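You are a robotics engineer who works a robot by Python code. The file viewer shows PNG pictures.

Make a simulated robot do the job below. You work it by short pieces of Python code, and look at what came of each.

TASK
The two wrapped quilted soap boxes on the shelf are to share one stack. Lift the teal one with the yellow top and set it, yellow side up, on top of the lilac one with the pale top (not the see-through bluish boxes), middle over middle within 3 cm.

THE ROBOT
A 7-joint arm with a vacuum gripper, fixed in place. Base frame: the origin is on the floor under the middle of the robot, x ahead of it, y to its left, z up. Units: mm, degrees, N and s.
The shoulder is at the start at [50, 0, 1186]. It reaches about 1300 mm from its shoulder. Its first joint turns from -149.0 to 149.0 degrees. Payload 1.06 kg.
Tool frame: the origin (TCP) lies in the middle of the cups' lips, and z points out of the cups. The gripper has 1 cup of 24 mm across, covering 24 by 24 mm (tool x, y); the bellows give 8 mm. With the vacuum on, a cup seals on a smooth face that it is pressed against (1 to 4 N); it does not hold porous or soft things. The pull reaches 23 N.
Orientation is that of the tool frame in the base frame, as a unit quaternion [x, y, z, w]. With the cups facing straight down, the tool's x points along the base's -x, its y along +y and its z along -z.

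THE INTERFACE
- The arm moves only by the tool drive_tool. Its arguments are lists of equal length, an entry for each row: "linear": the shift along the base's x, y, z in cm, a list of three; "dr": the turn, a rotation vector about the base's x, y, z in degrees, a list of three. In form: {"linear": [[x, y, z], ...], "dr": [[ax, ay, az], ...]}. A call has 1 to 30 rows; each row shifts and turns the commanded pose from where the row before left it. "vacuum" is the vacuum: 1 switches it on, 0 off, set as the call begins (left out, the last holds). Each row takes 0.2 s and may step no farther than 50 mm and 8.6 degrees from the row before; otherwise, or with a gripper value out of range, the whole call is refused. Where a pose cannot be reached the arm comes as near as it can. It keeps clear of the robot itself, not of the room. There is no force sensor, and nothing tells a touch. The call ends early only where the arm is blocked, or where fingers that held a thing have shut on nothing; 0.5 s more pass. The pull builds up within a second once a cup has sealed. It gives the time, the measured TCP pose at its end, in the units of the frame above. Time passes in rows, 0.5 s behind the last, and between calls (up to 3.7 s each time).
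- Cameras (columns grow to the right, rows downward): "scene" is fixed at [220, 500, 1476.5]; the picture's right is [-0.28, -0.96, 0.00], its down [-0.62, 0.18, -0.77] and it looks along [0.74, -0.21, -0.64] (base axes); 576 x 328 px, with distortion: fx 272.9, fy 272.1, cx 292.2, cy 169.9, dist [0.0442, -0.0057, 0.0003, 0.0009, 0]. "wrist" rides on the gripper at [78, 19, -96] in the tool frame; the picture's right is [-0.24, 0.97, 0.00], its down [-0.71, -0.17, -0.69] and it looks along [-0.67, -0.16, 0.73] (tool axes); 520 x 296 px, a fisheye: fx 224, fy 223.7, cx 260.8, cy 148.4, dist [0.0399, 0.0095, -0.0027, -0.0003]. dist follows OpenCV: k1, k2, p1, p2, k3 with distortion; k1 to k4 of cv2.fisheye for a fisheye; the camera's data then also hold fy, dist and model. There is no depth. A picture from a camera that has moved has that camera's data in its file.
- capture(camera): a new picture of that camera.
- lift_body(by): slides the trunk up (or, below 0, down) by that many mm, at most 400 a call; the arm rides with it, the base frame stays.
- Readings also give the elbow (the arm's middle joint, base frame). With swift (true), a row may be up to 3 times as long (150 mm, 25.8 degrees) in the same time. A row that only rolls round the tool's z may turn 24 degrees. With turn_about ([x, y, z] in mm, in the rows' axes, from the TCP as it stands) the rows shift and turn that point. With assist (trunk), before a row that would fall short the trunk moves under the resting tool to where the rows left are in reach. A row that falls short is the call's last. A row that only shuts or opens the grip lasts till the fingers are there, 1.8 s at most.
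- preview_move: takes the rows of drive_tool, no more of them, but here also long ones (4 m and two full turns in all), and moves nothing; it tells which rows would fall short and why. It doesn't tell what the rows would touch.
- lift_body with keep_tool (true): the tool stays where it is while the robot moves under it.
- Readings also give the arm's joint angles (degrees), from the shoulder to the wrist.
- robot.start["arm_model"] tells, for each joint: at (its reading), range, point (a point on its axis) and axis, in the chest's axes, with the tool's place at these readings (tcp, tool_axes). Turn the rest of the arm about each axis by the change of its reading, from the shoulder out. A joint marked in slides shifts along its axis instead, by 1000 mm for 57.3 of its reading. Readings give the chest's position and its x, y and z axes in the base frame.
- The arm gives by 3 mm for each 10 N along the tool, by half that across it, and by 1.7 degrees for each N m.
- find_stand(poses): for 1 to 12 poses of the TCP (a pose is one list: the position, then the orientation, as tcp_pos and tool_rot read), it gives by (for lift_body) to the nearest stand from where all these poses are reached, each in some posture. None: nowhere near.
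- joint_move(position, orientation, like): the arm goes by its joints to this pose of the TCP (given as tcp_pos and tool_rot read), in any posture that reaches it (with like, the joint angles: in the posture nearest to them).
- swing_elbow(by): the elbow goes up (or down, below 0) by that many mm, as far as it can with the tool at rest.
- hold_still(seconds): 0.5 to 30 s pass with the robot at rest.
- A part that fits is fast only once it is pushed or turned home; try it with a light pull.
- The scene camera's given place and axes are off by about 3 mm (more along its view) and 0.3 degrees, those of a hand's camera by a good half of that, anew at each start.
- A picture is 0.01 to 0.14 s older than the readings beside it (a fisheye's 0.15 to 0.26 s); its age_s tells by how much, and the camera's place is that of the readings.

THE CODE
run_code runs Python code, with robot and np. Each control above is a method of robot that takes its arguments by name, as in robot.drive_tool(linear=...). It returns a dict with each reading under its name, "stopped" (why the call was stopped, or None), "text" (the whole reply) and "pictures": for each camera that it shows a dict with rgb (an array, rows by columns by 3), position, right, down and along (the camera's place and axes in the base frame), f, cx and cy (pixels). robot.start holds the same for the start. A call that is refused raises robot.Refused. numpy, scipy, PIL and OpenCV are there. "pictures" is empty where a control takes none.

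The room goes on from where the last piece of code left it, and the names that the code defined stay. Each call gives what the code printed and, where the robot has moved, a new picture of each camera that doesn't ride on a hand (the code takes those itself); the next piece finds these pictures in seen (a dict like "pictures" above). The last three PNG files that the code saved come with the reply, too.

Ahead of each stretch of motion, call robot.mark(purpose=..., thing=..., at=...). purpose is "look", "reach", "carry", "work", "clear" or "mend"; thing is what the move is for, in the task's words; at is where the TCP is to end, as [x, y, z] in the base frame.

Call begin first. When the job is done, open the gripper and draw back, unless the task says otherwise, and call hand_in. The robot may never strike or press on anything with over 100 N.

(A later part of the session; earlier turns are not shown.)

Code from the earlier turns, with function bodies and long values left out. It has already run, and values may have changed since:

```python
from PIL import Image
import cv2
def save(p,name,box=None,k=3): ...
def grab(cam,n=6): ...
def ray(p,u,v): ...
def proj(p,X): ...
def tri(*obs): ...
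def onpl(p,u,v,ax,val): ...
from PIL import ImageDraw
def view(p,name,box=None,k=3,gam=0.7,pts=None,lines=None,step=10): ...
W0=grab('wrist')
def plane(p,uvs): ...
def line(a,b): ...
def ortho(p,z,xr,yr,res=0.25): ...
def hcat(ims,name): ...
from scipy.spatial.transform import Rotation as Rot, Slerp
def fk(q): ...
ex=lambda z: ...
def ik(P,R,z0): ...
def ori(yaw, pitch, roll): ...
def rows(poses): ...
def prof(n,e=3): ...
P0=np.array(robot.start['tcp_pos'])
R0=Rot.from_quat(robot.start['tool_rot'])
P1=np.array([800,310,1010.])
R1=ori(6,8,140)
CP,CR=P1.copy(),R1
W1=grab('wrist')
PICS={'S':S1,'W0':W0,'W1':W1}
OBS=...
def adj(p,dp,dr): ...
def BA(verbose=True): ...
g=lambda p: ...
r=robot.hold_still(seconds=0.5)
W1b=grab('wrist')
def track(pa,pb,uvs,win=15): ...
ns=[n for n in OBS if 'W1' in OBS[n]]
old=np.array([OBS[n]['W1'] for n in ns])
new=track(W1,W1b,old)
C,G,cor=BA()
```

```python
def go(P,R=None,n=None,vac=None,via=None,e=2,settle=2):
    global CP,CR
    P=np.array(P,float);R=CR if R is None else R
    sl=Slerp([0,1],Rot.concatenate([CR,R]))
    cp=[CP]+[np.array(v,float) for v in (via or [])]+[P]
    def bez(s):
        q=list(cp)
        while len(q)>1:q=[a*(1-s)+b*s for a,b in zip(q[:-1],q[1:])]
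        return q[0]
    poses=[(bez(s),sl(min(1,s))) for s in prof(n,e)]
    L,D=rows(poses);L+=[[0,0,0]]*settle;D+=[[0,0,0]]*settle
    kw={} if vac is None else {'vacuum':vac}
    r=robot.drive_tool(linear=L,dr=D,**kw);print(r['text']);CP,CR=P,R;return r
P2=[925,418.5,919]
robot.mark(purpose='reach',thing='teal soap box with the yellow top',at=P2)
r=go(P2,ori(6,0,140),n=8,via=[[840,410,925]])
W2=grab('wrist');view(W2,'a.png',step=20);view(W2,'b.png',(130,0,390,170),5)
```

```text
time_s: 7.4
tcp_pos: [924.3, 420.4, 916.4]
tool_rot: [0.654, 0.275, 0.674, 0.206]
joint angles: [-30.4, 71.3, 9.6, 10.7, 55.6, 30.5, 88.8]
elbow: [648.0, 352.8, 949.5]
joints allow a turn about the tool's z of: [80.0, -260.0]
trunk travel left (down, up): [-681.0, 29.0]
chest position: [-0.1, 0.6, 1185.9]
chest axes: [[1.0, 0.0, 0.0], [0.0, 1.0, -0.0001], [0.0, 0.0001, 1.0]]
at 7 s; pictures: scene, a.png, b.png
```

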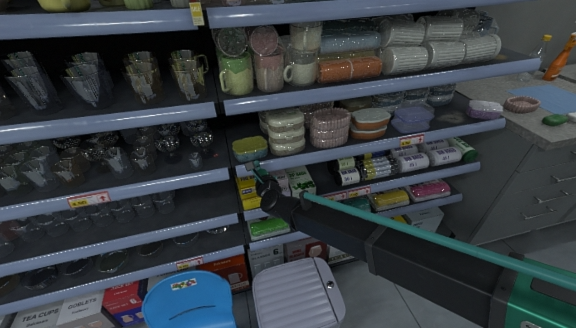

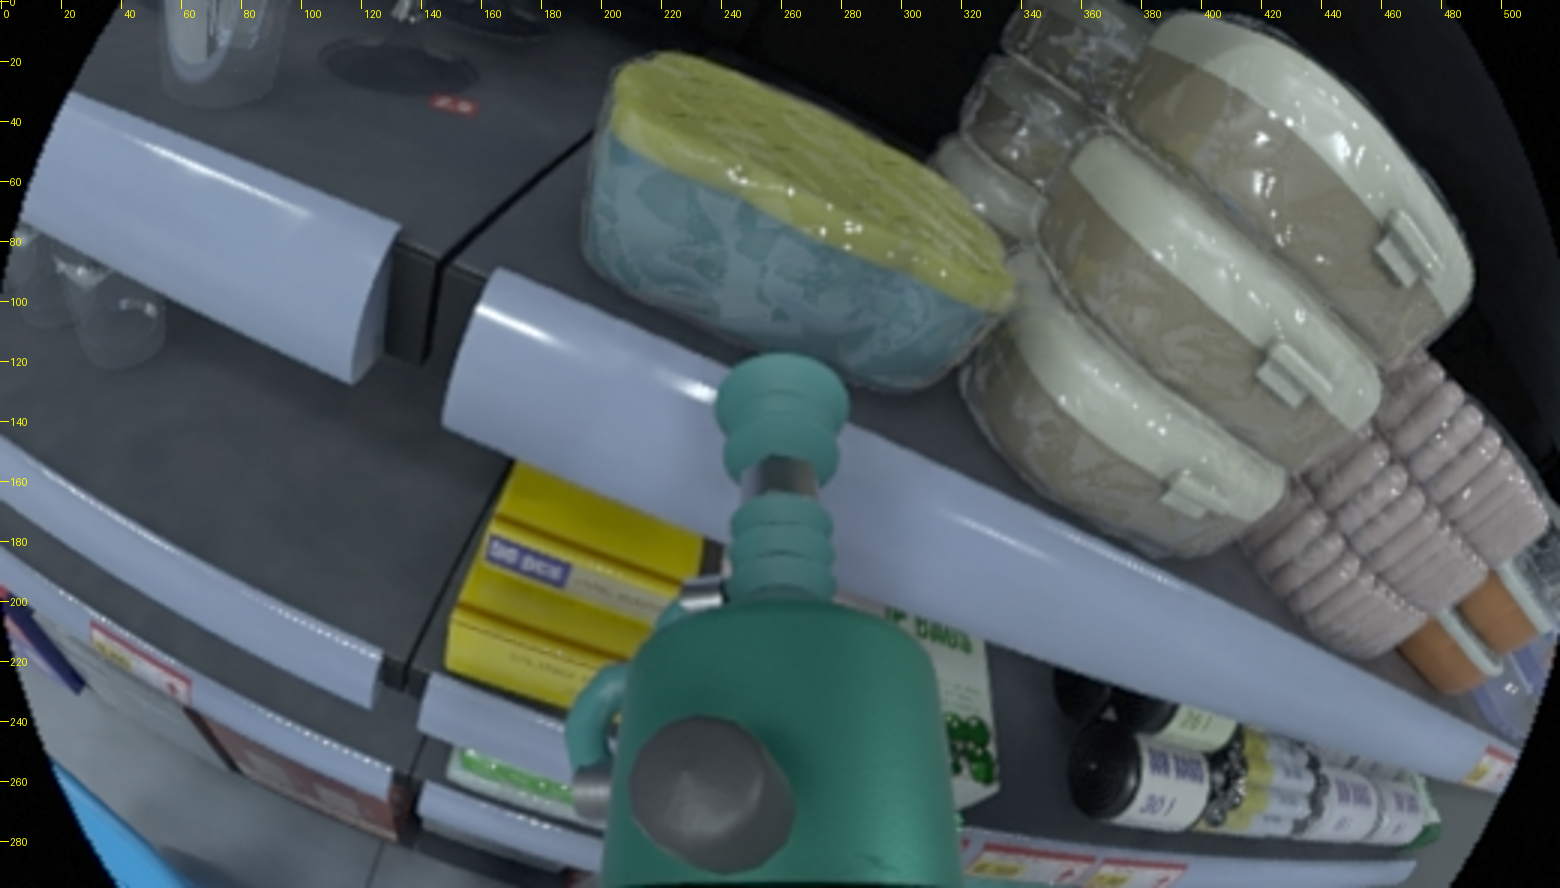

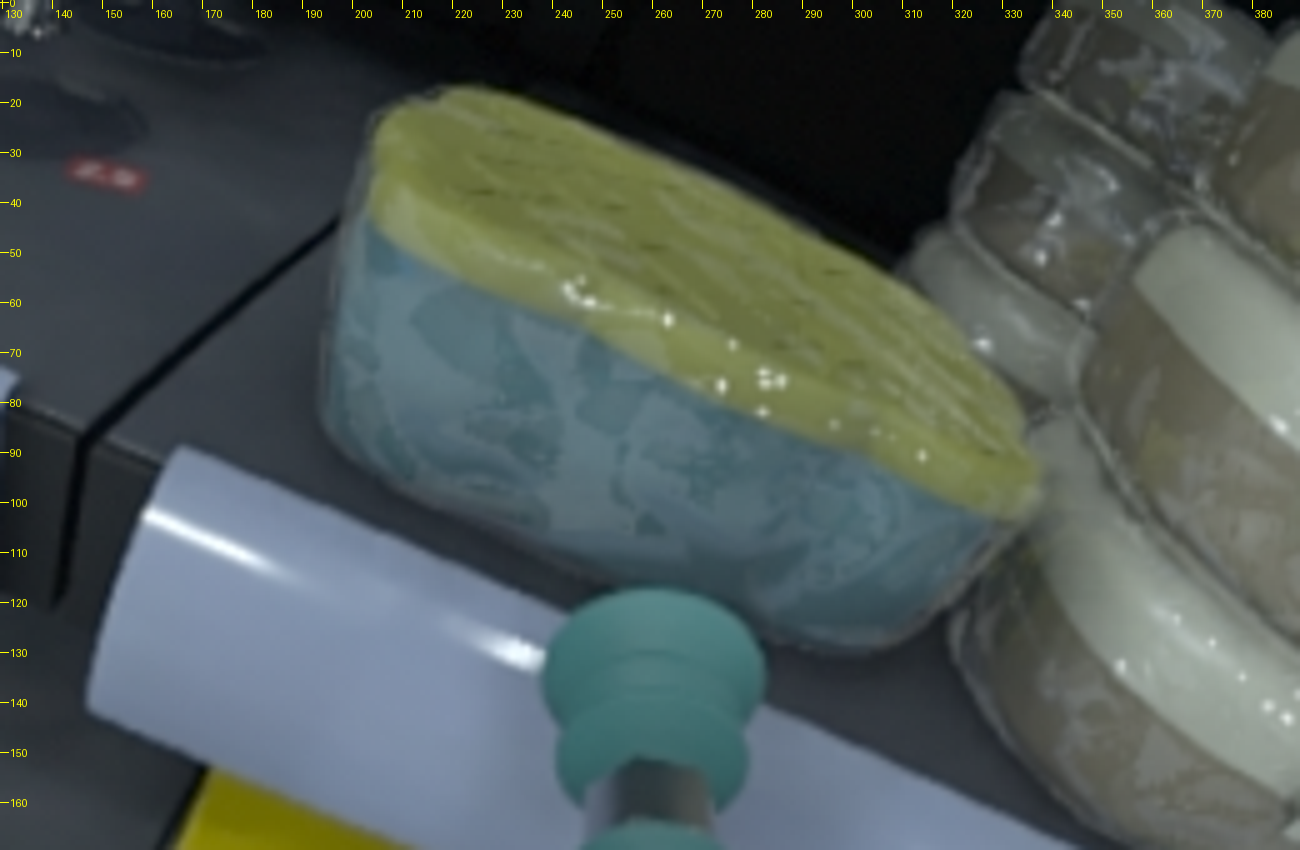

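```python
PICS['W2']=W2
for n,uv in {'railL_top':(165.5,88.5),'railL_bot':(146.5,141),'rail2R_top':(133.5,75),'rail2R_bot':(117.3,127.7),'redspot':(150.7,34.4),'lowL_top':(143.5,223.5)}.items():OBS[n]['W2']=uv
C,G,cor=BA()
def front(p,x0,yaw,yc,w=80,zr=(870,960),res=0.2):
    t=np.array([-np.sin(np.radians(yaw)),np.cos(np.radians(yaw)),0]);ss=np.arange(w,-w,-res);zs=np.arange(zr[1],zr[0],-res)
    Sg,Z=np.meshgrid(ss,zs);X=np.array([x0,yc,0])+Sg.ravel()[:,None]*t;X[:,2]=Z.ravel();uv=proj(p,X).astype(np.float32)
    a=(np.clip(np.asarray(p['rgb'],float)/255,0,1)**0.7*255).astype(np.uint8)
    im=Image.fromarray(cv2.remap(a,uv[:,0].reshape(Z.shape),uv[:,1].reshape(Z.shape),cv2.INTER_CUBIC));d=ImageDraw.Draw(im)
    for z in range(zr[0],zr[1],10):
        rr=(zr[1]-z)/res;d.text((2,rr-5),str(z),fill='yellow')
        for s in range(-w,w,20):
            c=(w-s)/res;d.ellipse([c-1,rr-1,c+1,rr+1],fill='red');d.text((c,2),str(s),fill='yellow')
    return im
hcat([front(C['W1'],967,6,423),front(C['W2'],967,6,423)],'a.png')
hcat([ortho(C['W1'],938,(930,1090),(350,510)),ortho(C['W2'],938,(930,1090),(350,510))],'b.png')
hcat([ortho(C['W1'],892,(930,1090),(350,510)),ortho(C['W2'],892,(930,1090),(350,510))],'c.png')
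```

```text
[[-0.16  1.19  1.84 -0.29 -0.11  0.11]
 [-0.03  0.17  0.04 -0.02 -0.05 -0.01]
 [ 0.04 -0.12 -0.15  0.08  0.    0.03]
 [-0.05  0.11  0.01 -0.06  0.03 -0.04]
 [-0.29  1.05 -1.19 -0.01 -0.01 -0.03]]
railL_top [955.3 489.6 896.5] {'S': [0.1, 0.0], 'W1': [0.2, 0.0], 'W2': [-0.1, -0.0]}
railL_bot [933.7 488.8 862.3] {'S': [0.6, 0.0], 'W1': [0.1, 0.2], 'W2': [-0.1, -0.2]}
rail2R_top [953.3 515.1 897.9] {'S': [-0.1, 0.2], 'W1': [-0.2, 0.1], 'W2': [0.1, -0.1]}
rail2R_bot [936.8 516.  858.5] {'S': [-0.0, 0.1], 'W1': [0.2, -0.4], 'W2': [-0.1, 0.1]}
redspot [1037.3  547.9  894. ] {'S': [-0.0, -0.1], 'W1': [-0.2, -0.3], 'W2': [0.1, 0.2]}
railR_top [ 959.7 -617.7  896.3] {'S': [-0.3, -0.4], 'W0': [-0.2, -0.0], 'W1': [-0.1, 0.2]}
railR_bot [ 935.4 -613.2  862.7] {'S': [-0.4, 0.6], 'W0': [-0.4, 0.2], 'W1': [0.1, 0.0]}
tagTR [ 948.  -234.9  893.9] {'S': [-0.2, 0.1], 'W0': [-0.1, -0.0], 'W1': [0.1, -0.1]}
tagTL [ 948.7 -131.2  894. ] {'S': [-0.0, -0.2], 'W1': [-0.0, 0.1]}
upR_top [ 947.2 -602.8 1136.9] {'S': [0.1, 0.3], 'W0': [0.1, 0.2]}
upR_bot [ 935.6 -611.5 1099.8] {'S': [-0.1, -0.4], 'W0': [-0.0, -0.2]}
soapgreen [ 901.4 -811.9  882.4] {'S': [0.1, 0.2], 'W0': [0.2, 0.2], 'W1': [0.2, 0.2]}
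cloth [1193.  -874.8  879. ] {'S': [-0.0, -0.2], 'W0': [0.0, -0.2]}
stain [1021.2 -431.1  888.8] {'S': [0.6, 0.4], 'W0': [0.3, 0.2]}
lowR [ 959.9 -622.3  662.9] {'S': [0.2, -0.4], 'W0': [0.1, -0.3], 'W1': [-0.1, -0.2]}
low2R [ 956.7 -617.3  455.3] {'S': [0.0, 0.1], 'W0': [-0.0, -0.1], 'W1': [0.1, -0.3]}
lowL_top [952.7 489.3 668.1] {'S': [-0.6, -0.3], 'W0': [-0.1, 0.1], 'W1': [-0.3, 0.1], 'W2': [0.2, 0.1]}
at 7 s; pictures: a.png, b.png, c.png
```

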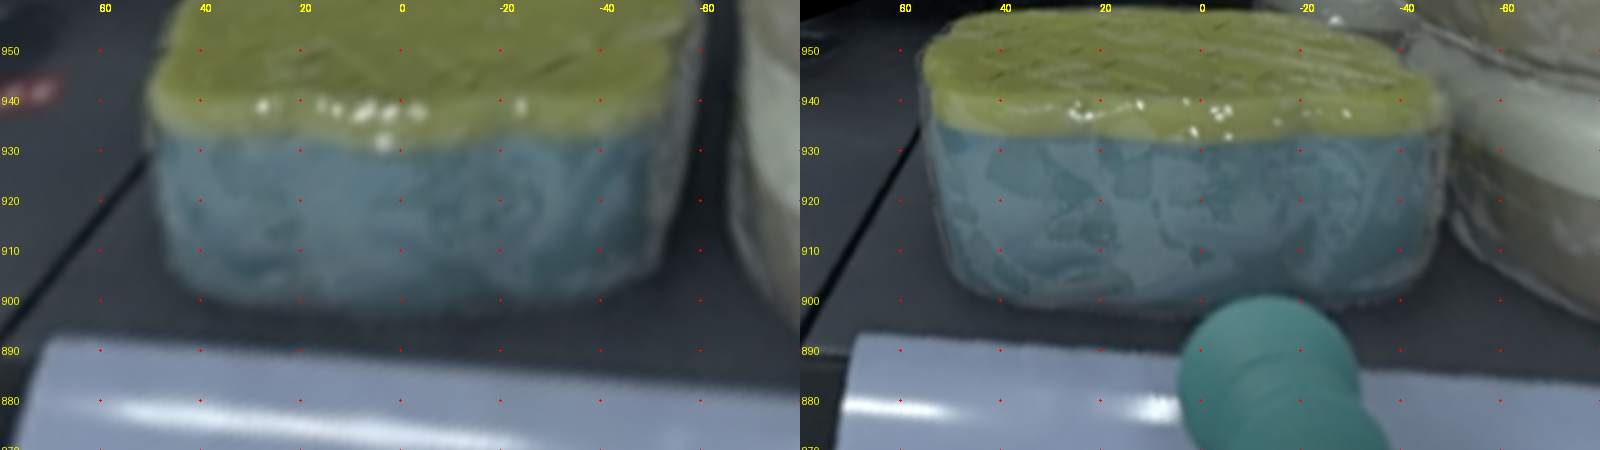

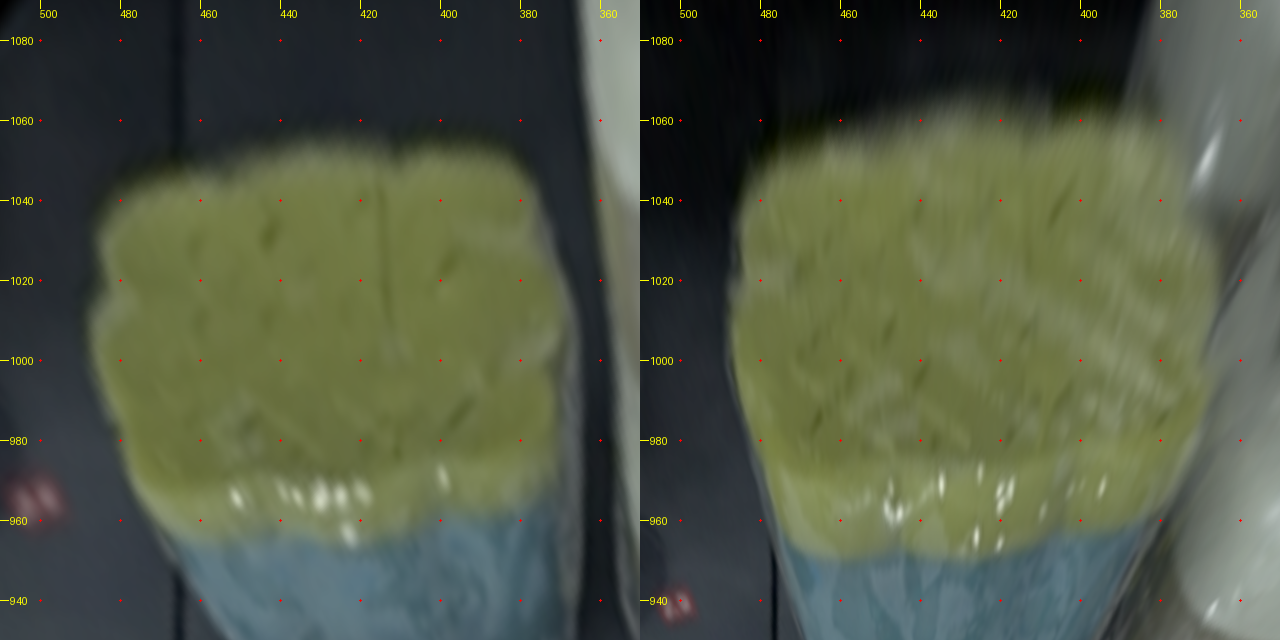

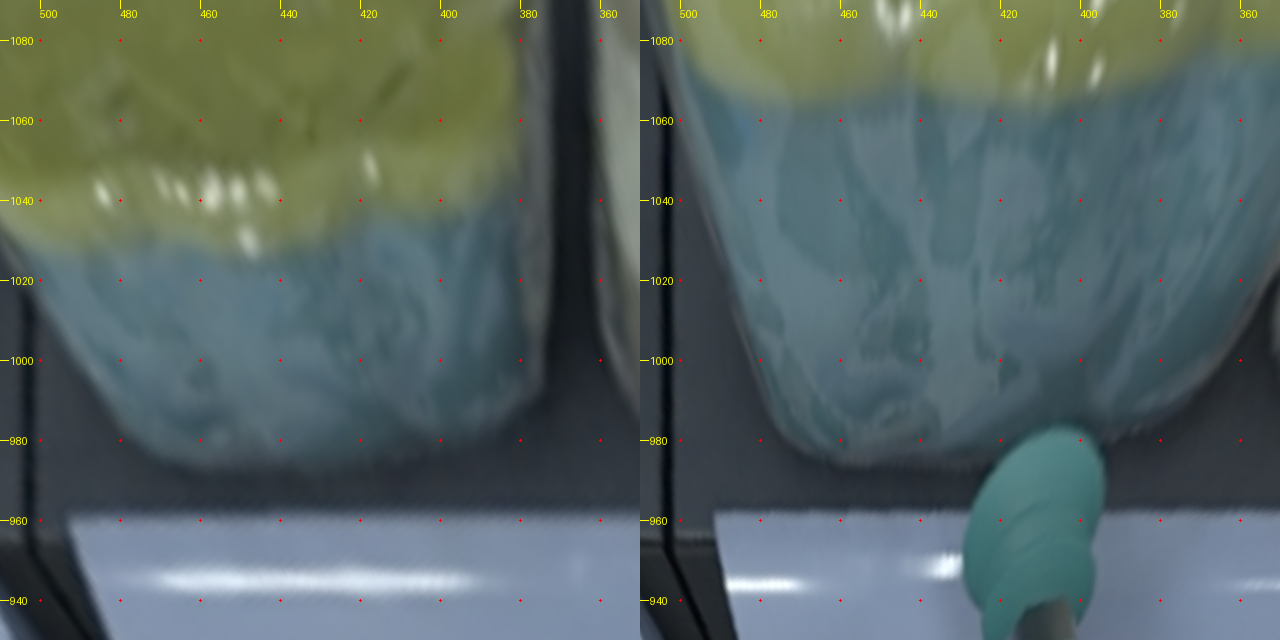

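```python
P3=[974,422.3,922]
robot.mark(purpose='reach',thing='teal soap box with the yellow top',at=P3)
r=go(P3,n=4,vac=1,via=[[945,420,923]],settle=3)
W3=grab('wrist');view(W3,'a.png',step=20)
def cw(p): return adj(p,cor[-1][:3],cor[-1][3:])
hcat([front(C['W2'],967,6,423),front(cw(W3),967,6,423)],'b.png')
hcat([ortho(C['S'],940,(930,1090),(350,510)),ortho(adj(grab('scene'),cor[0][:3],cor[0][3:]),940,(930,1090),(350,510))],'c.png')
```

```text
time_s: 8.9
tcp_pos: [972.7, 423.7, 919.9]
tool_rot: [0.654, 0.275, 0.674, 0.205]
joint angles: [-29.0, 72.5, 10.8, 11.9, 55.4, 28.6, 88.4]
elbow: [698.8, 357.9, 953.4]
joints allow a turn about the tool's z of: [80.0, -260.0]
trunk travel left (down, up): [-681.0, 29.0]
chest position: [-0.1, 0.5, 1185.8]
chest axes: [[1.0, 0.0, 0.0], [0.0, 1.0, -0.0001], [0.0, 0.0001, 1.0]]
at 9 s; pictures: scene, a.png, b.png, c.png
```

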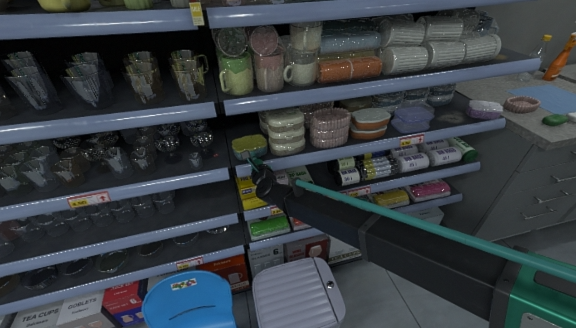

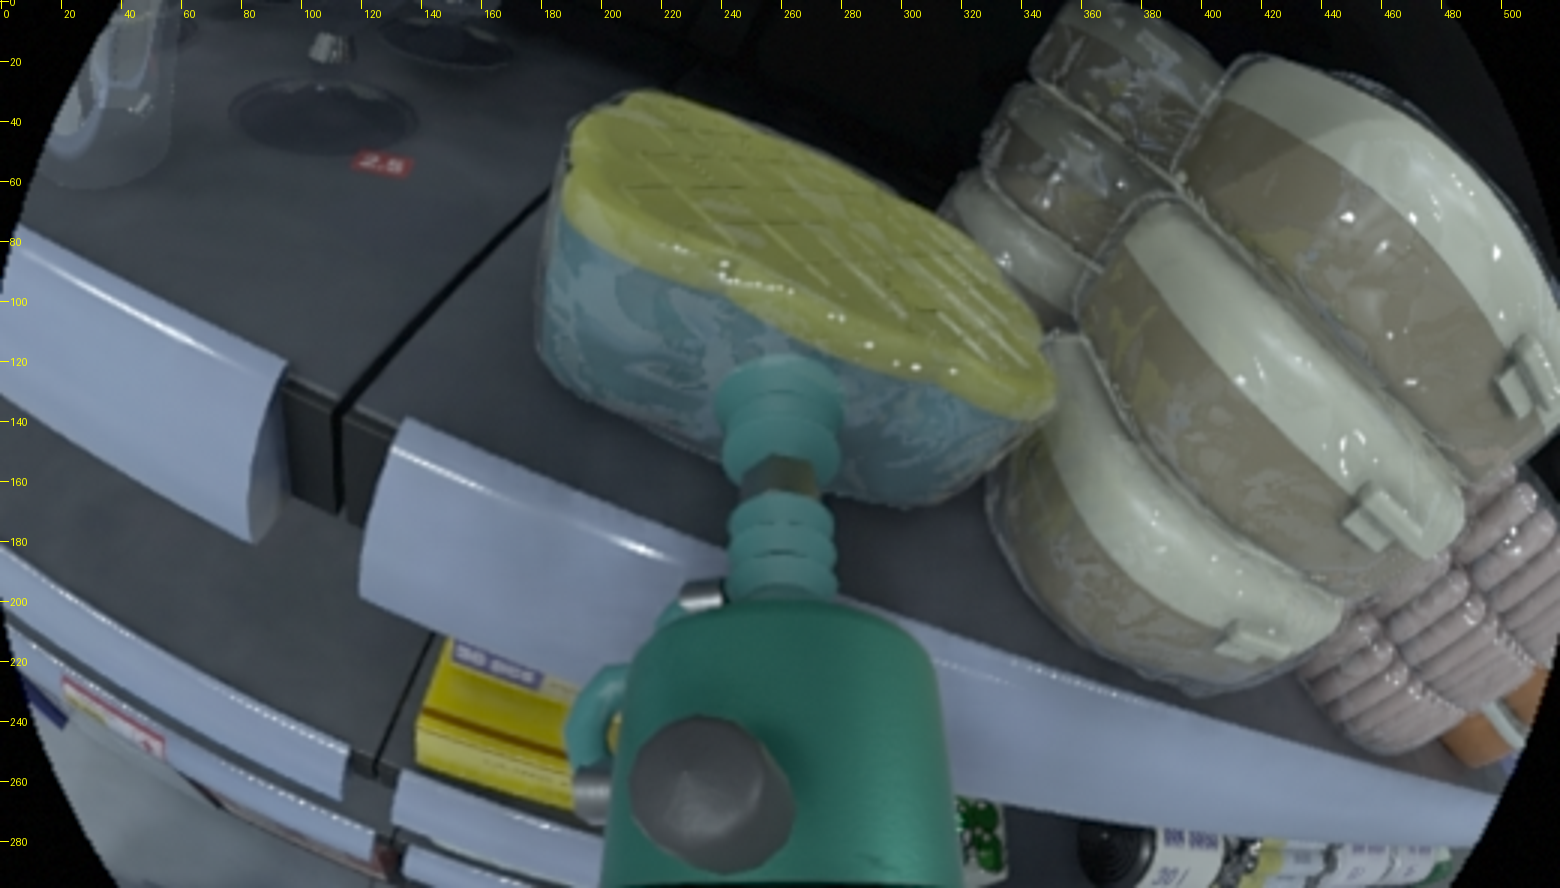

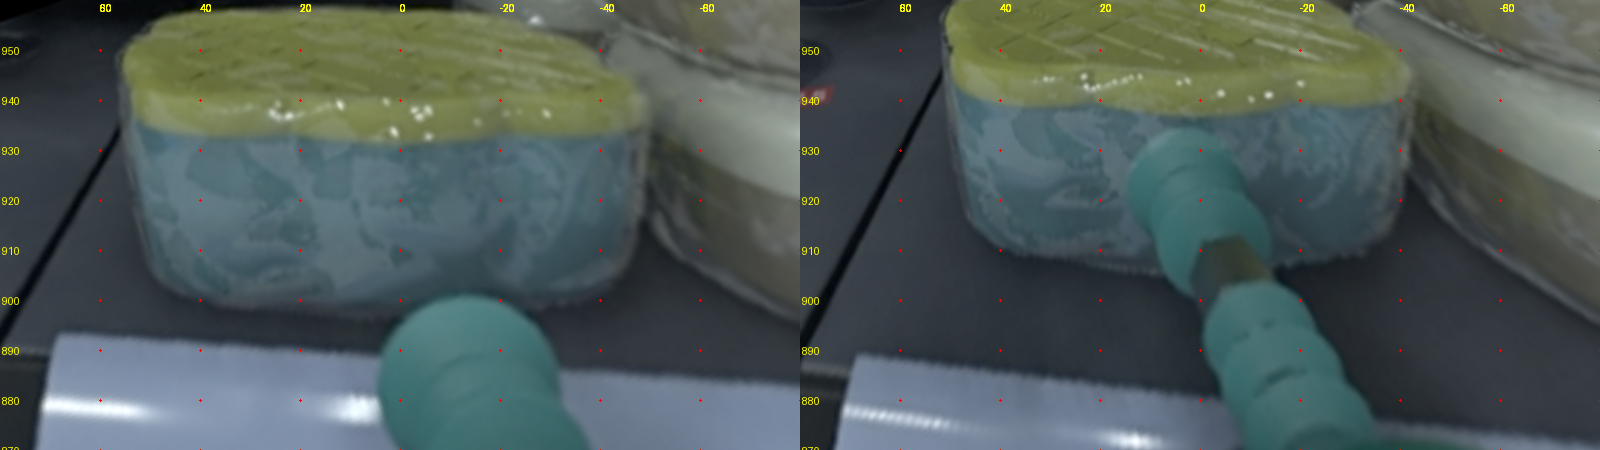

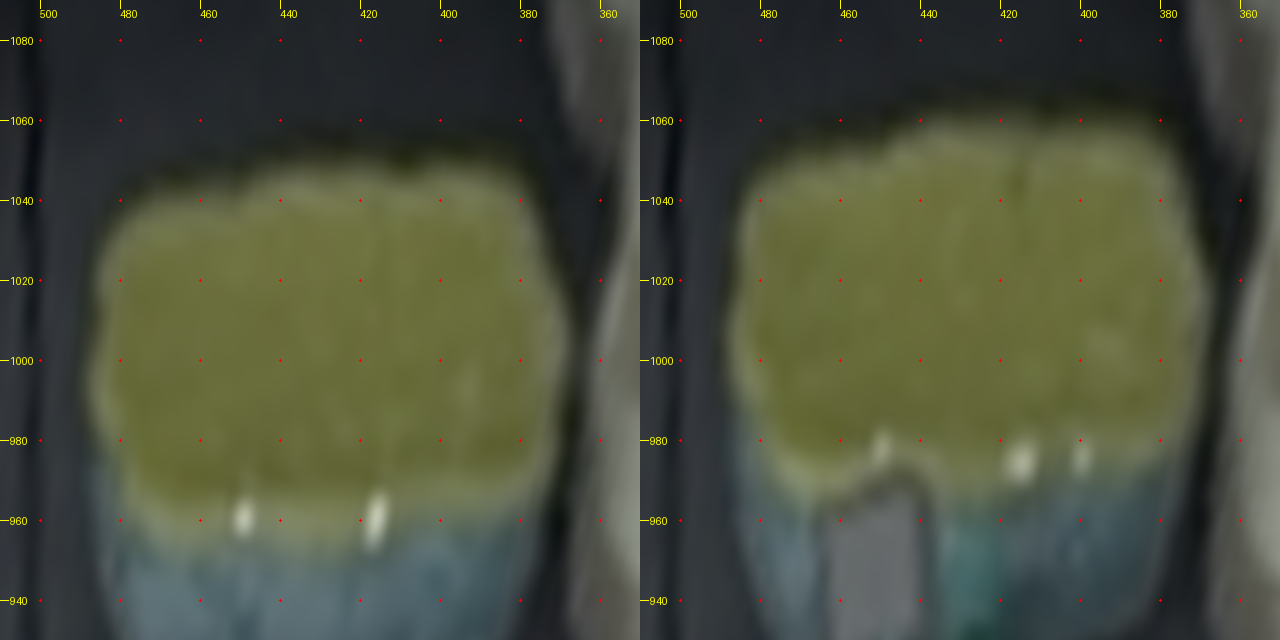

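```python
print({k:v for k,v in r.items() if k not in('pictures','text')})
P4=[966,421.5,934]
robot.mark(purpose='carry',thing='teal soap box with the yellow top',at=P4)
r=go(P4,n=3,via=[[973,422.2,931]],settle=2)
W4=grab('wrist');view(W4,'a.png',step=20)
def cs(p): return adj(p,cor[0][:3],cor[0][3:])
S4=grab('scene');view(S4,'b.png',(210,110,310,210),8)
```

```text
{'stopped': None, 'time_s': 8.9, 'tcp_pos': [972.7, 423.7, 919.9], 'tool_rot': [0.654, 0.275, 0.674, 0.205], 'joint angles': [-29.0, 72.5, 10.8, 11.9, 55.4, 28.6, 88.4], 'elbow': [698.8, 357.9, 953.4], "joints allow a turn about the tool's z of": [80.0, -260.0], 'trunk travel left (down, up)': [-681.0, 29.0], 'chest position': [-0.1, 0.5, 1185.8], 'chest axes': [[1.0, 0.0, 0.0], [0.0, 1.0, -0.0001], [0.0, 0.0001, 1.0]]}
time_s: 10.0
tcp_pos: [965.9, 423.0, 931.0]
tool_rot: [0.654, 0.275, 0.674, 0.205]
joint angles: [-29.2, 73.1, 10.5, 11.6, 56.6, 28.5, 87.2]
elbow: [690.7, 358.4, 962.1]
joints allow a turn about the tool's z of: [80.0, -260.0]
trunk travel left (down, up): [-681.0, 29.0]
chest position: [-0.1, 0.6, 1185.9]
chest axes: [[1.0, 0.0, 0.0], [0.0, 1.0, -0.0002], [0.0, 0.0002, 1.0]]
at 10 s; pictures: scene, a.png, b.png
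```

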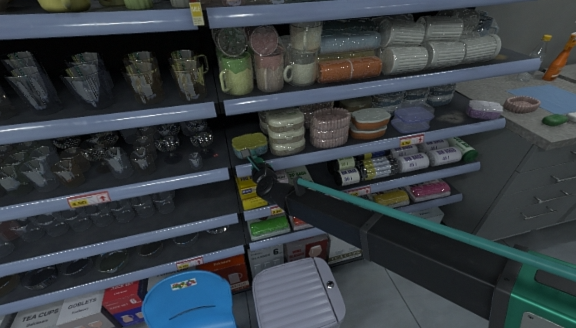

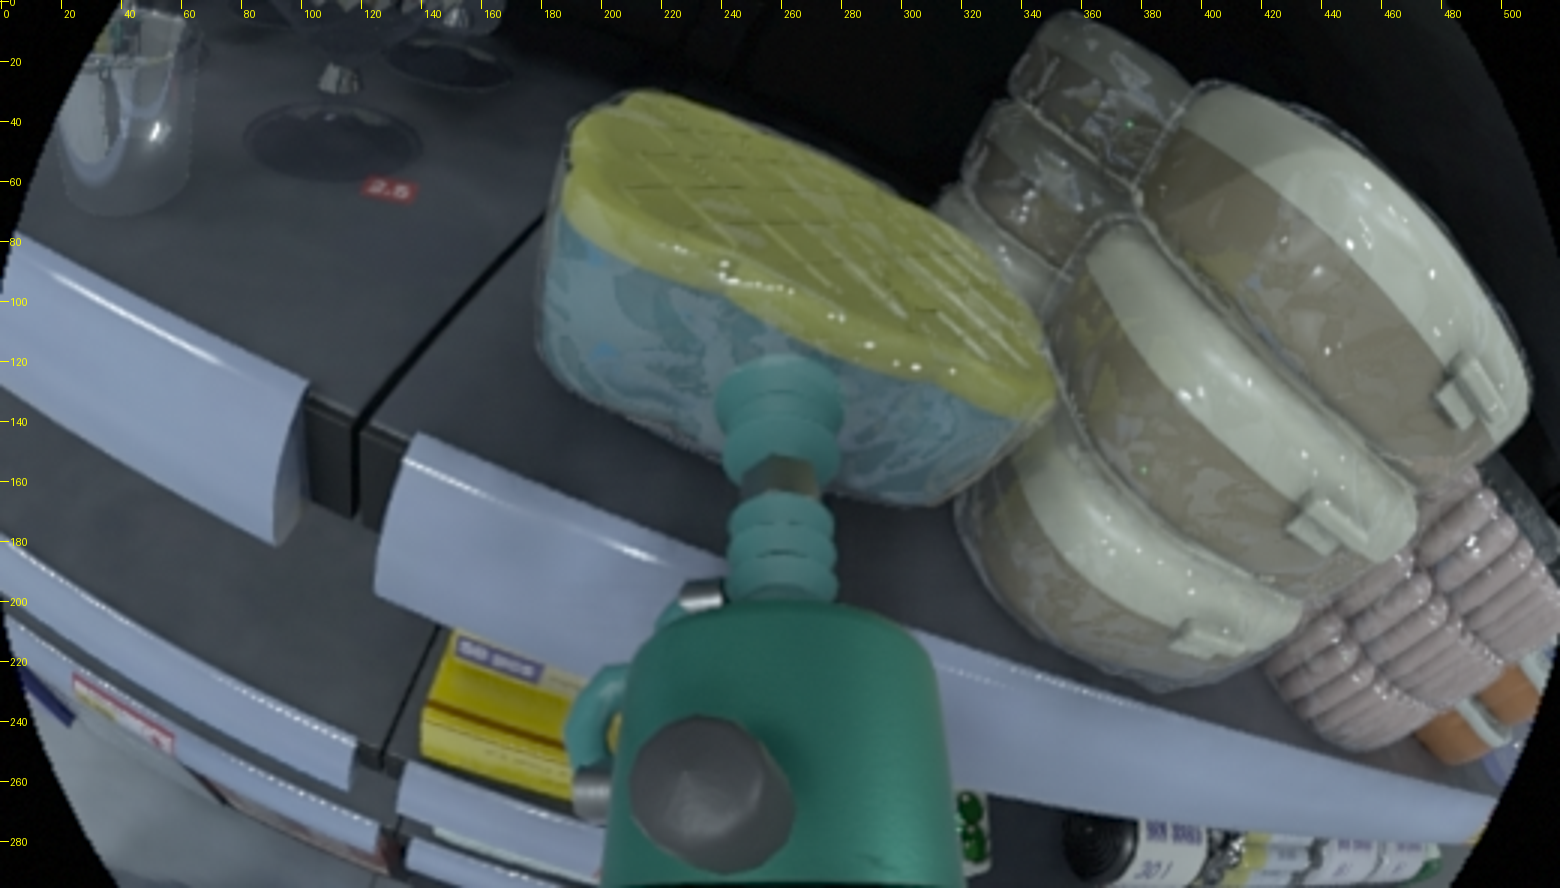

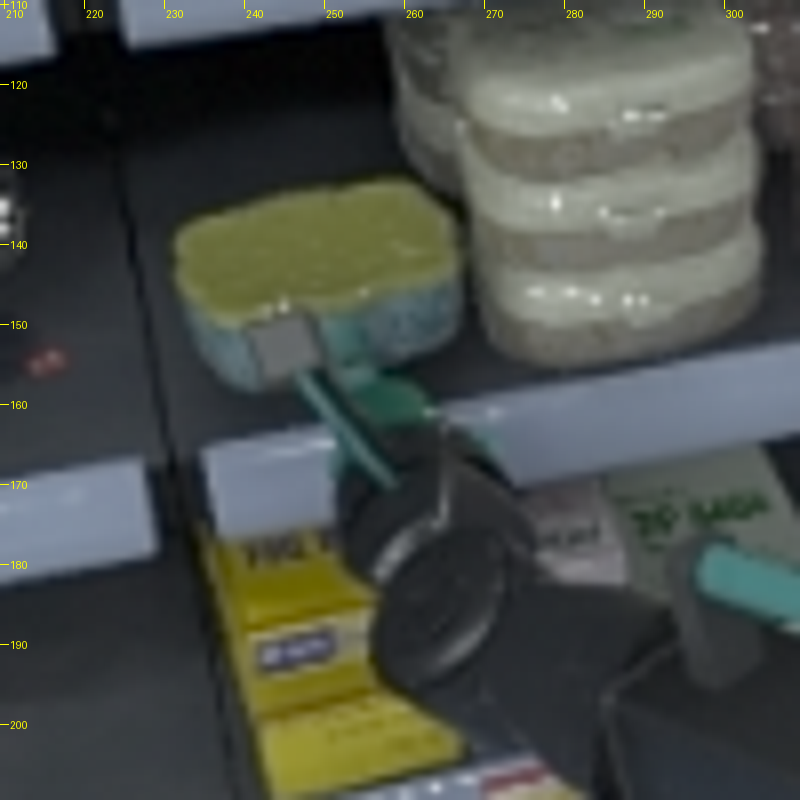

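```python
from scipy.interpolate import splprep,splev,BSpline
hcat([ortho(cw(W4),951,(930,1090),(350,510)),ortho(cs(S4),951,(930,1090),(350,510))],'a.png')
cp=np.array([CP,[930,423,952],[850,426,975],[815,415,985],[815,300,992],[815,-200,995],[815,-400,995],[835,-462,995],[885,-486,992]],float)
k=3;kn=np.r_[[0]*k,np.linspace(0,1,len(cp)-k+1),[1]*k];sp=BSpline(kn,cp,k);uu=np.linspace(0,1,2000);XX=sp(uu);ss=np.r_[0,np.cumsum(np.linalg.norm(np.diff(XX,axis=0),axis=1))]
n=28;w=np.minimum(1,np.minimum((np.arange(1,n+1)+.5)/5,np.arange(n,0,-1)/3));pr=np.r_[0,np.cumsum(w)/w.sum()]
poses=[];zz=np.array([-29,73,11,56,28,87.])
for s in pr:
    P=sp(np.interp(s*ss[-1],ss,uu));t=np.clip((400-P[1])/(400+486),0,1);t=np.sin(t*np.pi/2)*0.5+t*0.5;yaw=6-33*t
    R=ori(yaw,0,140);poses.append((P,R));zz=ik(P,R,zz)
    cs_=P[:2]+Rot.from_euler('z',yaw,degrees=True).apply([[90,60,0],[90,-60,0]])[:,:2]
    print(P.round(0),round(yaw,1),zz.round(0),cs_.round(0).tolist())
L,D=rows(poses);print(np.linalg.norm(L,axis=1).max());print(robot.preview_move(linear=L,dr=D)['text'])
```

```text
[966. 422. 934.] 6.0 [-29.  73.  11.  56.  28.  88.] [[1049.0, 491.0], [1062.0, 371.0]]
[955. 422. 939.] 6.0 [-29.  73.  11.  56.  29.  87.] [[1038.0, 491.0], [1050.0, 372.0]]
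[935. 423. 948.] 6.0 [-30.  73.  10.  58.  29.  86.] [[1018.0, 492.0], [1031.0, 372.0]]
[907. 424. 958.] 6.0 [-31.  74.   9.  59.  30.  85.] [[990.0, 493.0], [1003.0, 373.0]]
[871. 424. 969.] 6.0 [-33.  74.   9.  61.  31.  83.] [[954.0, 493.0], [967.0, 373.0]]
[831. 416. 981.] 6.0 [-34.  74.   7.  62.  32.  82.] [[915.0, 485.0], [927.0, 365.0]]
[817. 377. 987.] 4.9 [-32.  74.   7.  61.  31.  83.] [[902.0, 445.0], [912.0, 325.0]]
[815. 335. 989.] 2.9 [-30.  73.   6.  60.  31.  84.] [[902.0, 400.0], [908.0, 280.0]]
[815. 293. 990.] 0.9 [-27.  73.   5.  59.  31.  85.] [[904.0, 354.0], [906.0, 234.0]]
[815. 250. 991.] -1.1 [-24.  73.   5.  58.  30.  86.] [[906.0, 309.0], [904.0, 189.0]]
[815. 208. 992.] -3.1 [-21.  72.   5.  56.  29.  88.] [[908.0, 263.0], [902.0, 143.0]]
[815. 166. 992.] -5.0 [-18.  72.   4.  54.  29.  90.] [[910.0, 218.0], [899.0, 98.0]]
[815. 123. 993.] -6.9 [-14.  72.   4.  51.  28.  92.] [[912.0, 172.0], [897.0, 53.0]]
[815.  81. 993.] -8.8 [-11.  72.   4.  49.  27.  94.] [[913.0, 126.0], [895.0, 8.0]]
[815.  39. 993.] -10.6 [-7. 72.  4. 46. 25. 97.] [[914.0, 81.0], [892.0, -37.0]]
[815.  -4. 994.] -12.4 [ -4.  72.   4.  42.  24. 100.] [[916.0, 36.0], [890.0, -82.0]]
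[815. -46. 994.] -14.0 [ -0.  72.   4.  38.  23. 104.] [[917.0, -10.0], [888.0, -126.0]]
[815. -89. 994.] -15.7 [  4.  72.   4.  34.  22. 108.] [[918.0, -55.0], [885.0, -171.0]]
[ 815. -131.  994.] -17.2 [  7.  72.   4.  29.  21. 112.] [[919.0, -100.0], [883.0, -215.0]]
[ 815. -173.  995.] -18.7 [ 11.  72.   4.  24.  19. 117.] [[919.0, -145.0], [881.0, -259.0]]
[ 815. -216.  995.] -20.1 [ 14.  72.   4.  18.  18. 123.] [[920.0, -190.0], [879.0, -303.0]]
[ 815. -258.  995.] -21.4 [ 18.  73.   5.  12.  18. 128.] [[921.0, -235.0], [877.0, -347.0]]
[ 816. -300.  995.] -22.7 [ 21.  73.   5.   5.  17. 135.] [[922.0, -280.0], [876.0, -390.0]]
[ 817. -343.  995.] -23.8 [ 24.  74.   6.  -1.  16. 141.] [[924.0, -324.0], [875.0, -434.0]]
[ 820. -385.  995.] -24.9 [ 27.  74.   6.  -8.  16. 148.] [[927.0, -368.0], [877.0, -477.0]]
[ 828. -427.  995.] -25.8 [ 30.  75.   7. -14.  16. 153.] [[935.0, -412.0], [883.0, -520.0]]
[ 850. -462.  994.] -26.5 [ 31.  75.   8. -17.  15. 156.] [[957.0, -449.0], [904.0, -556.0]]
[ 873. -479.  993.] -26.9 [ 31.  76.   9. -17.  15. 156.] [[980.0, -467.0], [926.0, -574.0]]
[ 885. -486.  992.] -27.0 [ 31.  76.   9. -16.  15. 156.] [[992.0, -473.0], [938.0, -580.0]]
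4.237179770790944
every row is in reach
at 10 s; pictures: scene, a.png
```

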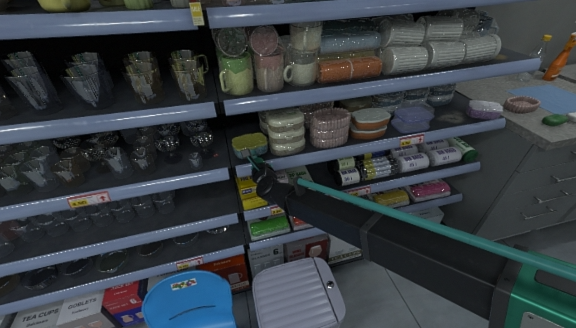

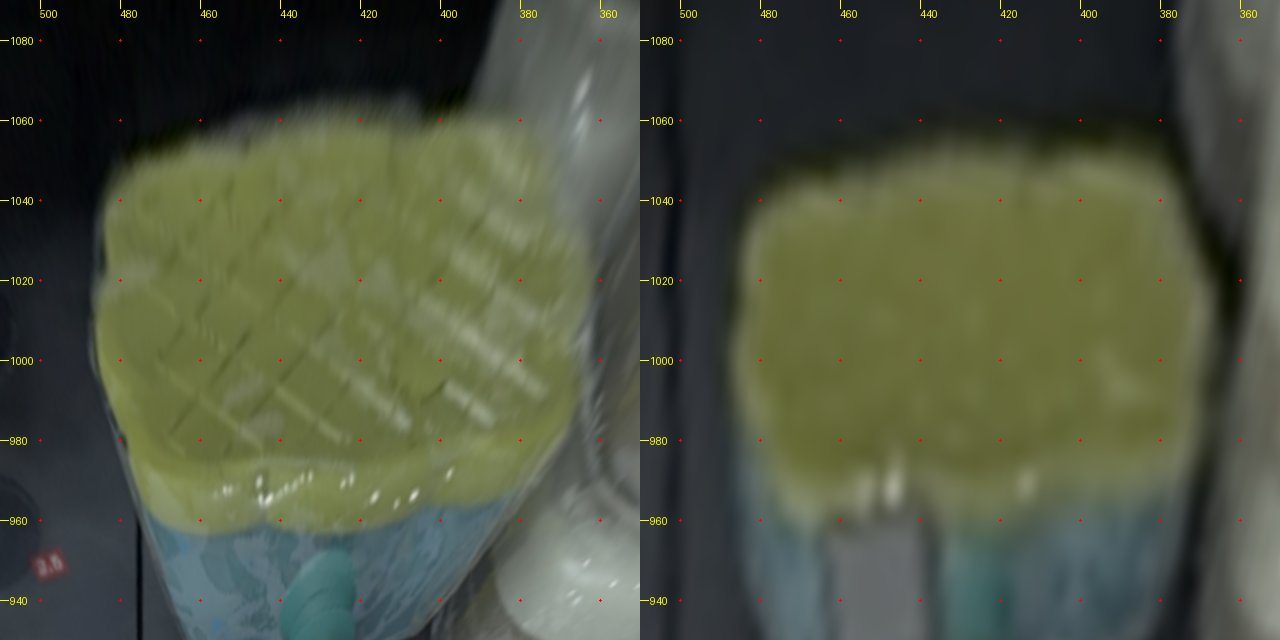

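```python
P5=np.array([968.5,-528.5,986.])
cp=np.array([CP,[930,424,952],[850,428,975],[815,415,985],[815,300,992],[815,-200,997],[815,-390,997],[835,-460,997],[915,-501,995],P5],float)
kn=np.r_[[0]*k,np.linspace(0,1,len(cp)-k+1),[1]*k];sp=BSpline(kn,cp,k);XX=sp(uu);ss=np.r_[0,np.cumsum(np.linalg.norm(np.diff(XX,axis=0),axis=1))]
n=30;w=np.minimum(1,np.minimum((np.arange(1,n+1)+.5)/6,np.arange(n,0,-1)/5));pr=np.r_[0,np.cumsum(w)/w.sum()]
poses=[]
for s in pr:
    P=sp(np.interp(s*ss[-1],ss,uu));t=np.clip((400-P[1])/(400+486),0,1);t=np.sin(t*np.pi/2)*0.5+t*0.5;yaw=6-33*t
    poses.append((P,ori(yaw,0,140)))
L,D=rows(poses);mx=np.linalg.norm(L,axis=1).max();pv=robot.preview_move(linear=L,dr=D)['text'];print(mx,pv)
assert mx<5 and 'every row' in pv
robot.mark(purpose='carry',thing='teal soap box, onto the lilac soap box',at=P5.tolist())
r=robot.drive_tool(linear=L,dr=D);CP,CR=poses[-1];print(r['stopped'])
r=robot.hold_still(seconds=0.5);print(r['text'])
W5=grab('wrist');S5=grab('scene');view(W5,'a.png',step=20);view(S5,'b.png',(440,60,560,150),10)
```

```text
4.511937563841061 every row is in reach
None
time_s: 16.9
tcp_pos: [965.0, -523.8, 984.0]
tool_rot: [0.703, 0.079, 0.589, 0.391]
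joint angles: [30.4, 76.9, 11.2, 12.0, -14.2, 13.4, 153.9]
elbow: [708.3, -386.4, 1009.6]
trunk travel left (down, up): [-681.0, 29.0]
chest position: [-0.1, 0.4, 1185.9]
chest axes: [[1.0, 0.0, 0.0], [0.0, 1.0, 0.0], [0.0, 0.0, 1.0]]
at 17 s; pictures: scene, a.png, b.png
```

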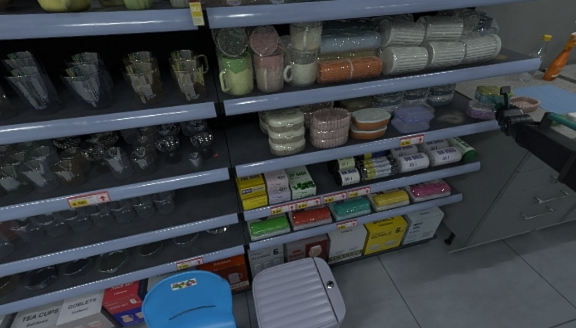

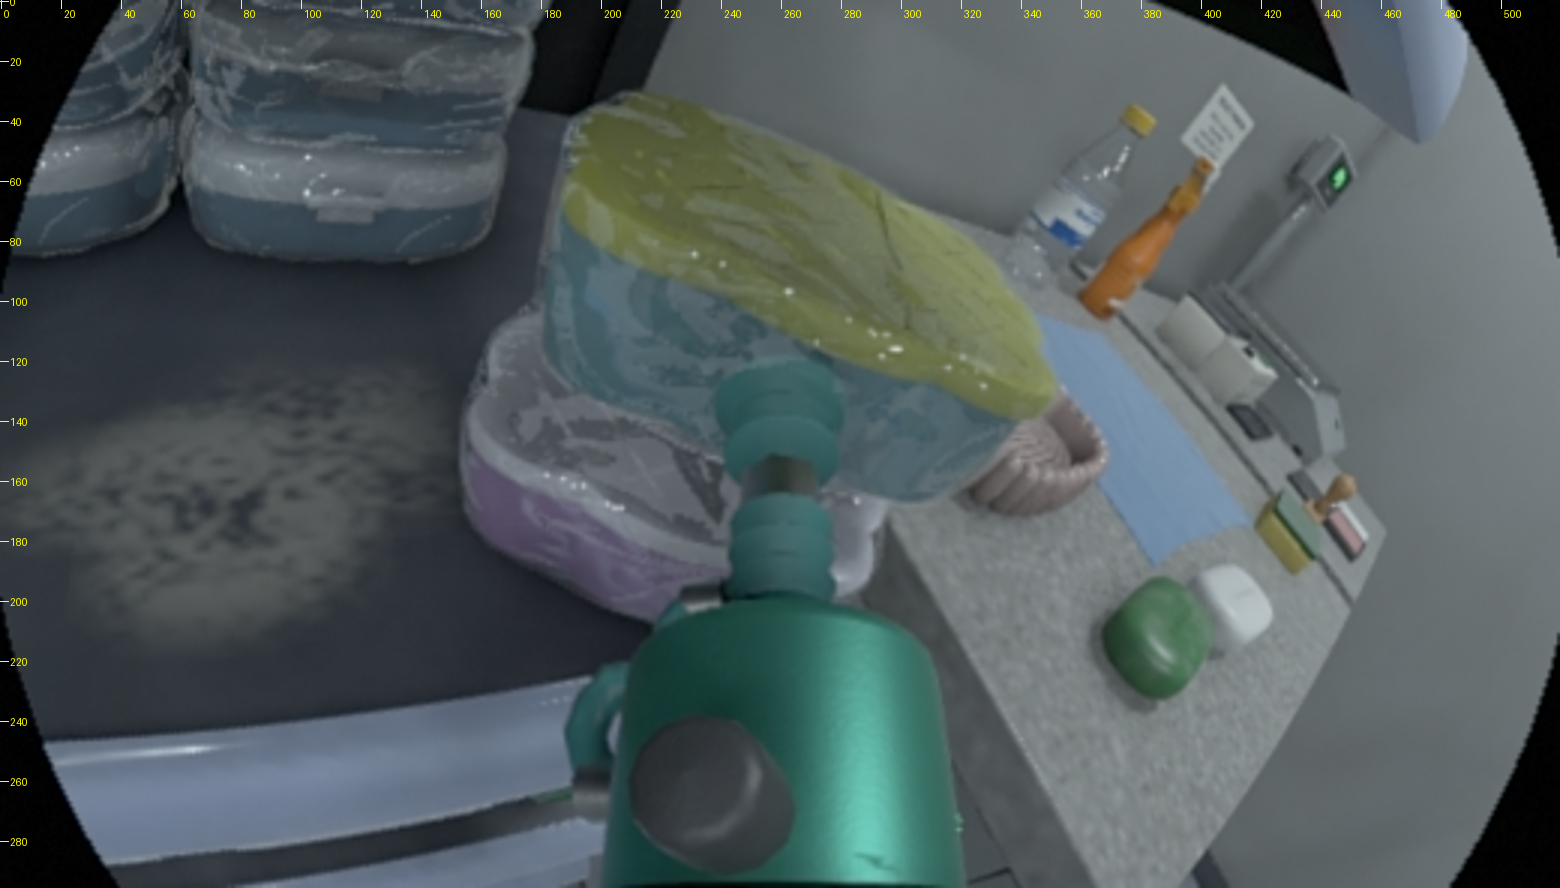

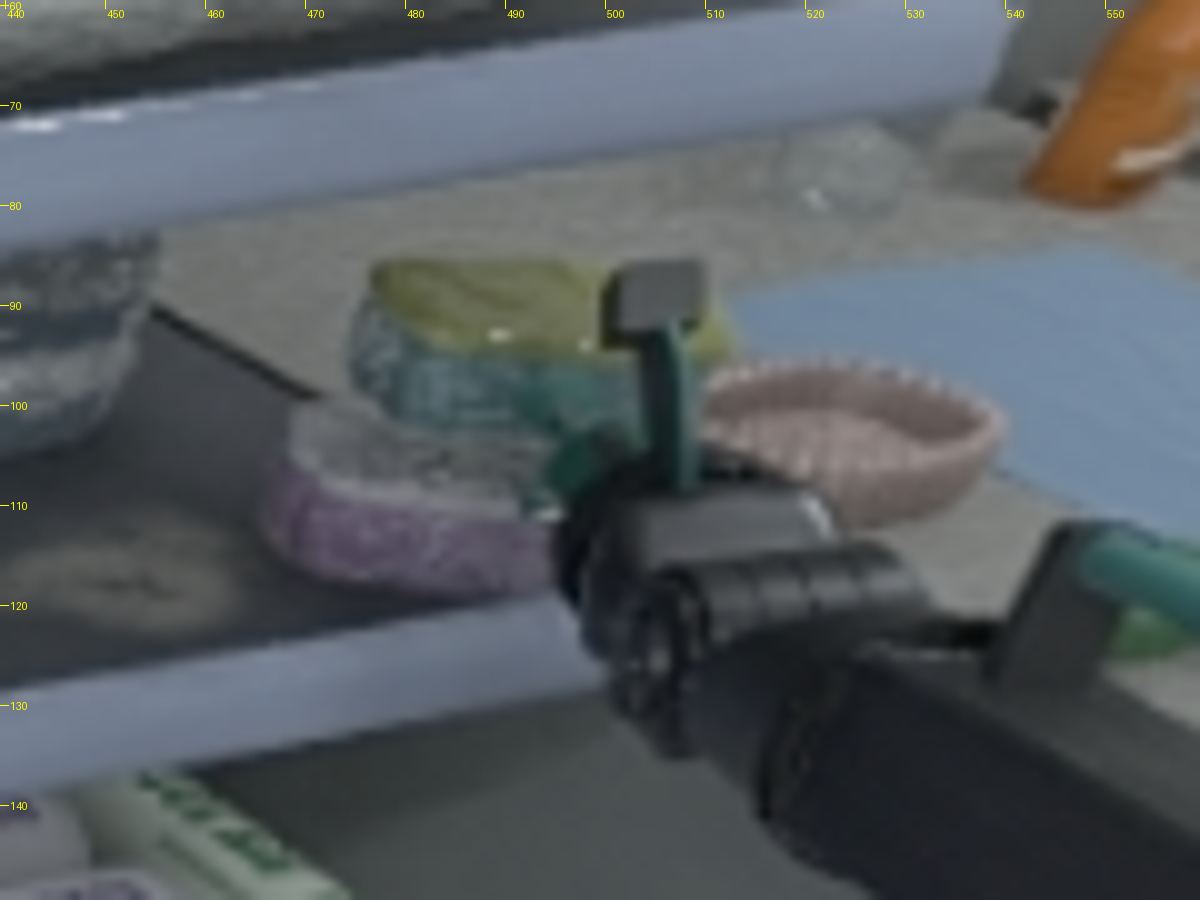

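```python
print(Rot.from_quat(r['tool_rot']).apply([0,0,1]),(Rot.from_quat(r['tool_rot'])*CR.inv()).as_rotvec(degrees=True))
PICS['W5']=W5
for n_,uv in {'soapgreen':(385.3,212.3),'stain':(73,168)}.items():OBS[n_]['W5']=uv
OBS['cloth2']={'W0':(44,175.5),'W5':(343.5,148)} if False else None;OBS.pop('cloth2')
OBS['cap']={'S':(546.5,37.3),'W0':(61.8,270),'W5':(379,39.5)}
C,G,cor=BA()
xr,yr=(935,1075),(-620,-470)
hcat([ortho(C['S'],940,xr,yr,.28),ortho(C['W0'],940,xr,yr,.28),ortho(C['W5'],940,xr,yr,.28)],'a.png')
hcat([ortho(cs(S5),1005,xr,yr,.28),ortho(C['W5'],1005,xr,yr,.28)],'b.png')
hcat([front(C['W0'],969,-27,-527,zr=(880,1020)),front(C['W5'],969,-27,-527,zr=(880,1020))],'c.png')
```

```text
[ 8.89687799e-01 -4.56568945e-01 -6.47836745e-04] [ 0.0263162   0.02823286 -0.165938  ]
[[ 2.35  1.37  6.15 -0.2  -0.21  0.16]
 [ 0.03  0.22  0.21 -0.01 -0.02  0.03]
 [-0.17 -0.08 -0.17  0.07 -0.05  0.06]
 [ 0.05 -0.02 -0.14 -0.08  0.02 -0.03]
 [ 0.31  0.06 -0.01  0.06  0.14 -0.08]
 [ 1.46  1.2  -1.31  0.06  0.08 -0.02]]
railL_top [954.3 487.5 898.4] {'S': [0.2, 0.1], 'W1': [0.1, 0.1], 'W2': [-0.1, -0.1]}
railL_bot [933.2 486.8 864.2] {'S': [0.6, 0.0], 'W1': [0.1, 0.2], 'W2': [-0.1, -0.2]}
rail2R_top [952.9 513.1 899.4] {'S': [-0.1, 0.3], 'W1': [-0.2, 0.2], 'W2': [0.1, -0.1]}
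rail2R_bot [936.3 513.9 860.3] {'S': [0.0, 0.1], 'W1': [0.3, -0.3], 'W2': [-0.1, 0.1]}
redspot [1036.8  545.8  895.5] {'S': [-0.0, -0.0], 'W1': [-0.2, -0.2], 'W2': [0.1, 0.1]}
railR_top [ 957.2 -609.2  898.5] {'S': [-0.3, -0.3], 'W0': [-0.3, 0.0], 'W1': [-0.2, 0.2]}
railR_bot [ 932.6 -603.4  866. ] {'S': [-0.5, 0.6], 'W0': [-0.4, 0.2], 'W1': [0.1, -0.0]}
tagTR [ 945.8 -230.7  896.6] {'S': [-0.1, 0.1], 'W0': [-0.1, -0.1], 'W1': [0.1, -0.1]}
tagTL [ 946.1 -127.4  897. ] {'S': [-0.0, -0.1], 'W1': [-0.0, 0.1]}
upR_top [ 947.6 -599.7 1135.7] {'S': [0.1, 0.3], 'W0': [0.1, 0.2]}
upR_bot [ 935.9 -608.2 1098.6] {'S': [-0.1, -0.3], 'W0': [-0.0, -0.2]}
soapgreen [ 896.9 -794.8  886.6] {'S': [-0.3, 0.4], 'W0': [-0.0, -0.1], 'W1': [0.3, 0.4], 'W5': [0.1, -0.2]}
cloth [1194.6 -873.1  876.9] {'S': [0.0, -0.0], 'W0': [0.0, -0.0]}
stain [1012.  -416.1  898.4] {'S': [0.6, 0.0], 'W0': [0.8, 0.6], 'W5': [0.0, 0.1]}
lowR [ 956.8 -611.8  668.8] {'S': [0.2, -0.3], 'W0': [0.1, -0.2], 'W1': [-0.1, -0.1]}
low2R [ 953.6 -606.3  464. ] {'S': [0.1, 0.1], 'W0': [0.0, -0.1], 'W1': [0.1, -0.3]}
lowL_top [951.  486.9 673.6] {'S': [-0.4, -0.4], 'W0': [-0.4, 0.3], 'W1': [-0.5, -0.1], 'W2': [0.1, 0.3]}
cap [ 1277.  -1068.   1079.5] {'S': [0.1, -0.1], 'W0': [0.6, -0.4], 'W5': [0.2, -0.1]}
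at 17 s; pictures: a.png, b.png, c.png
```

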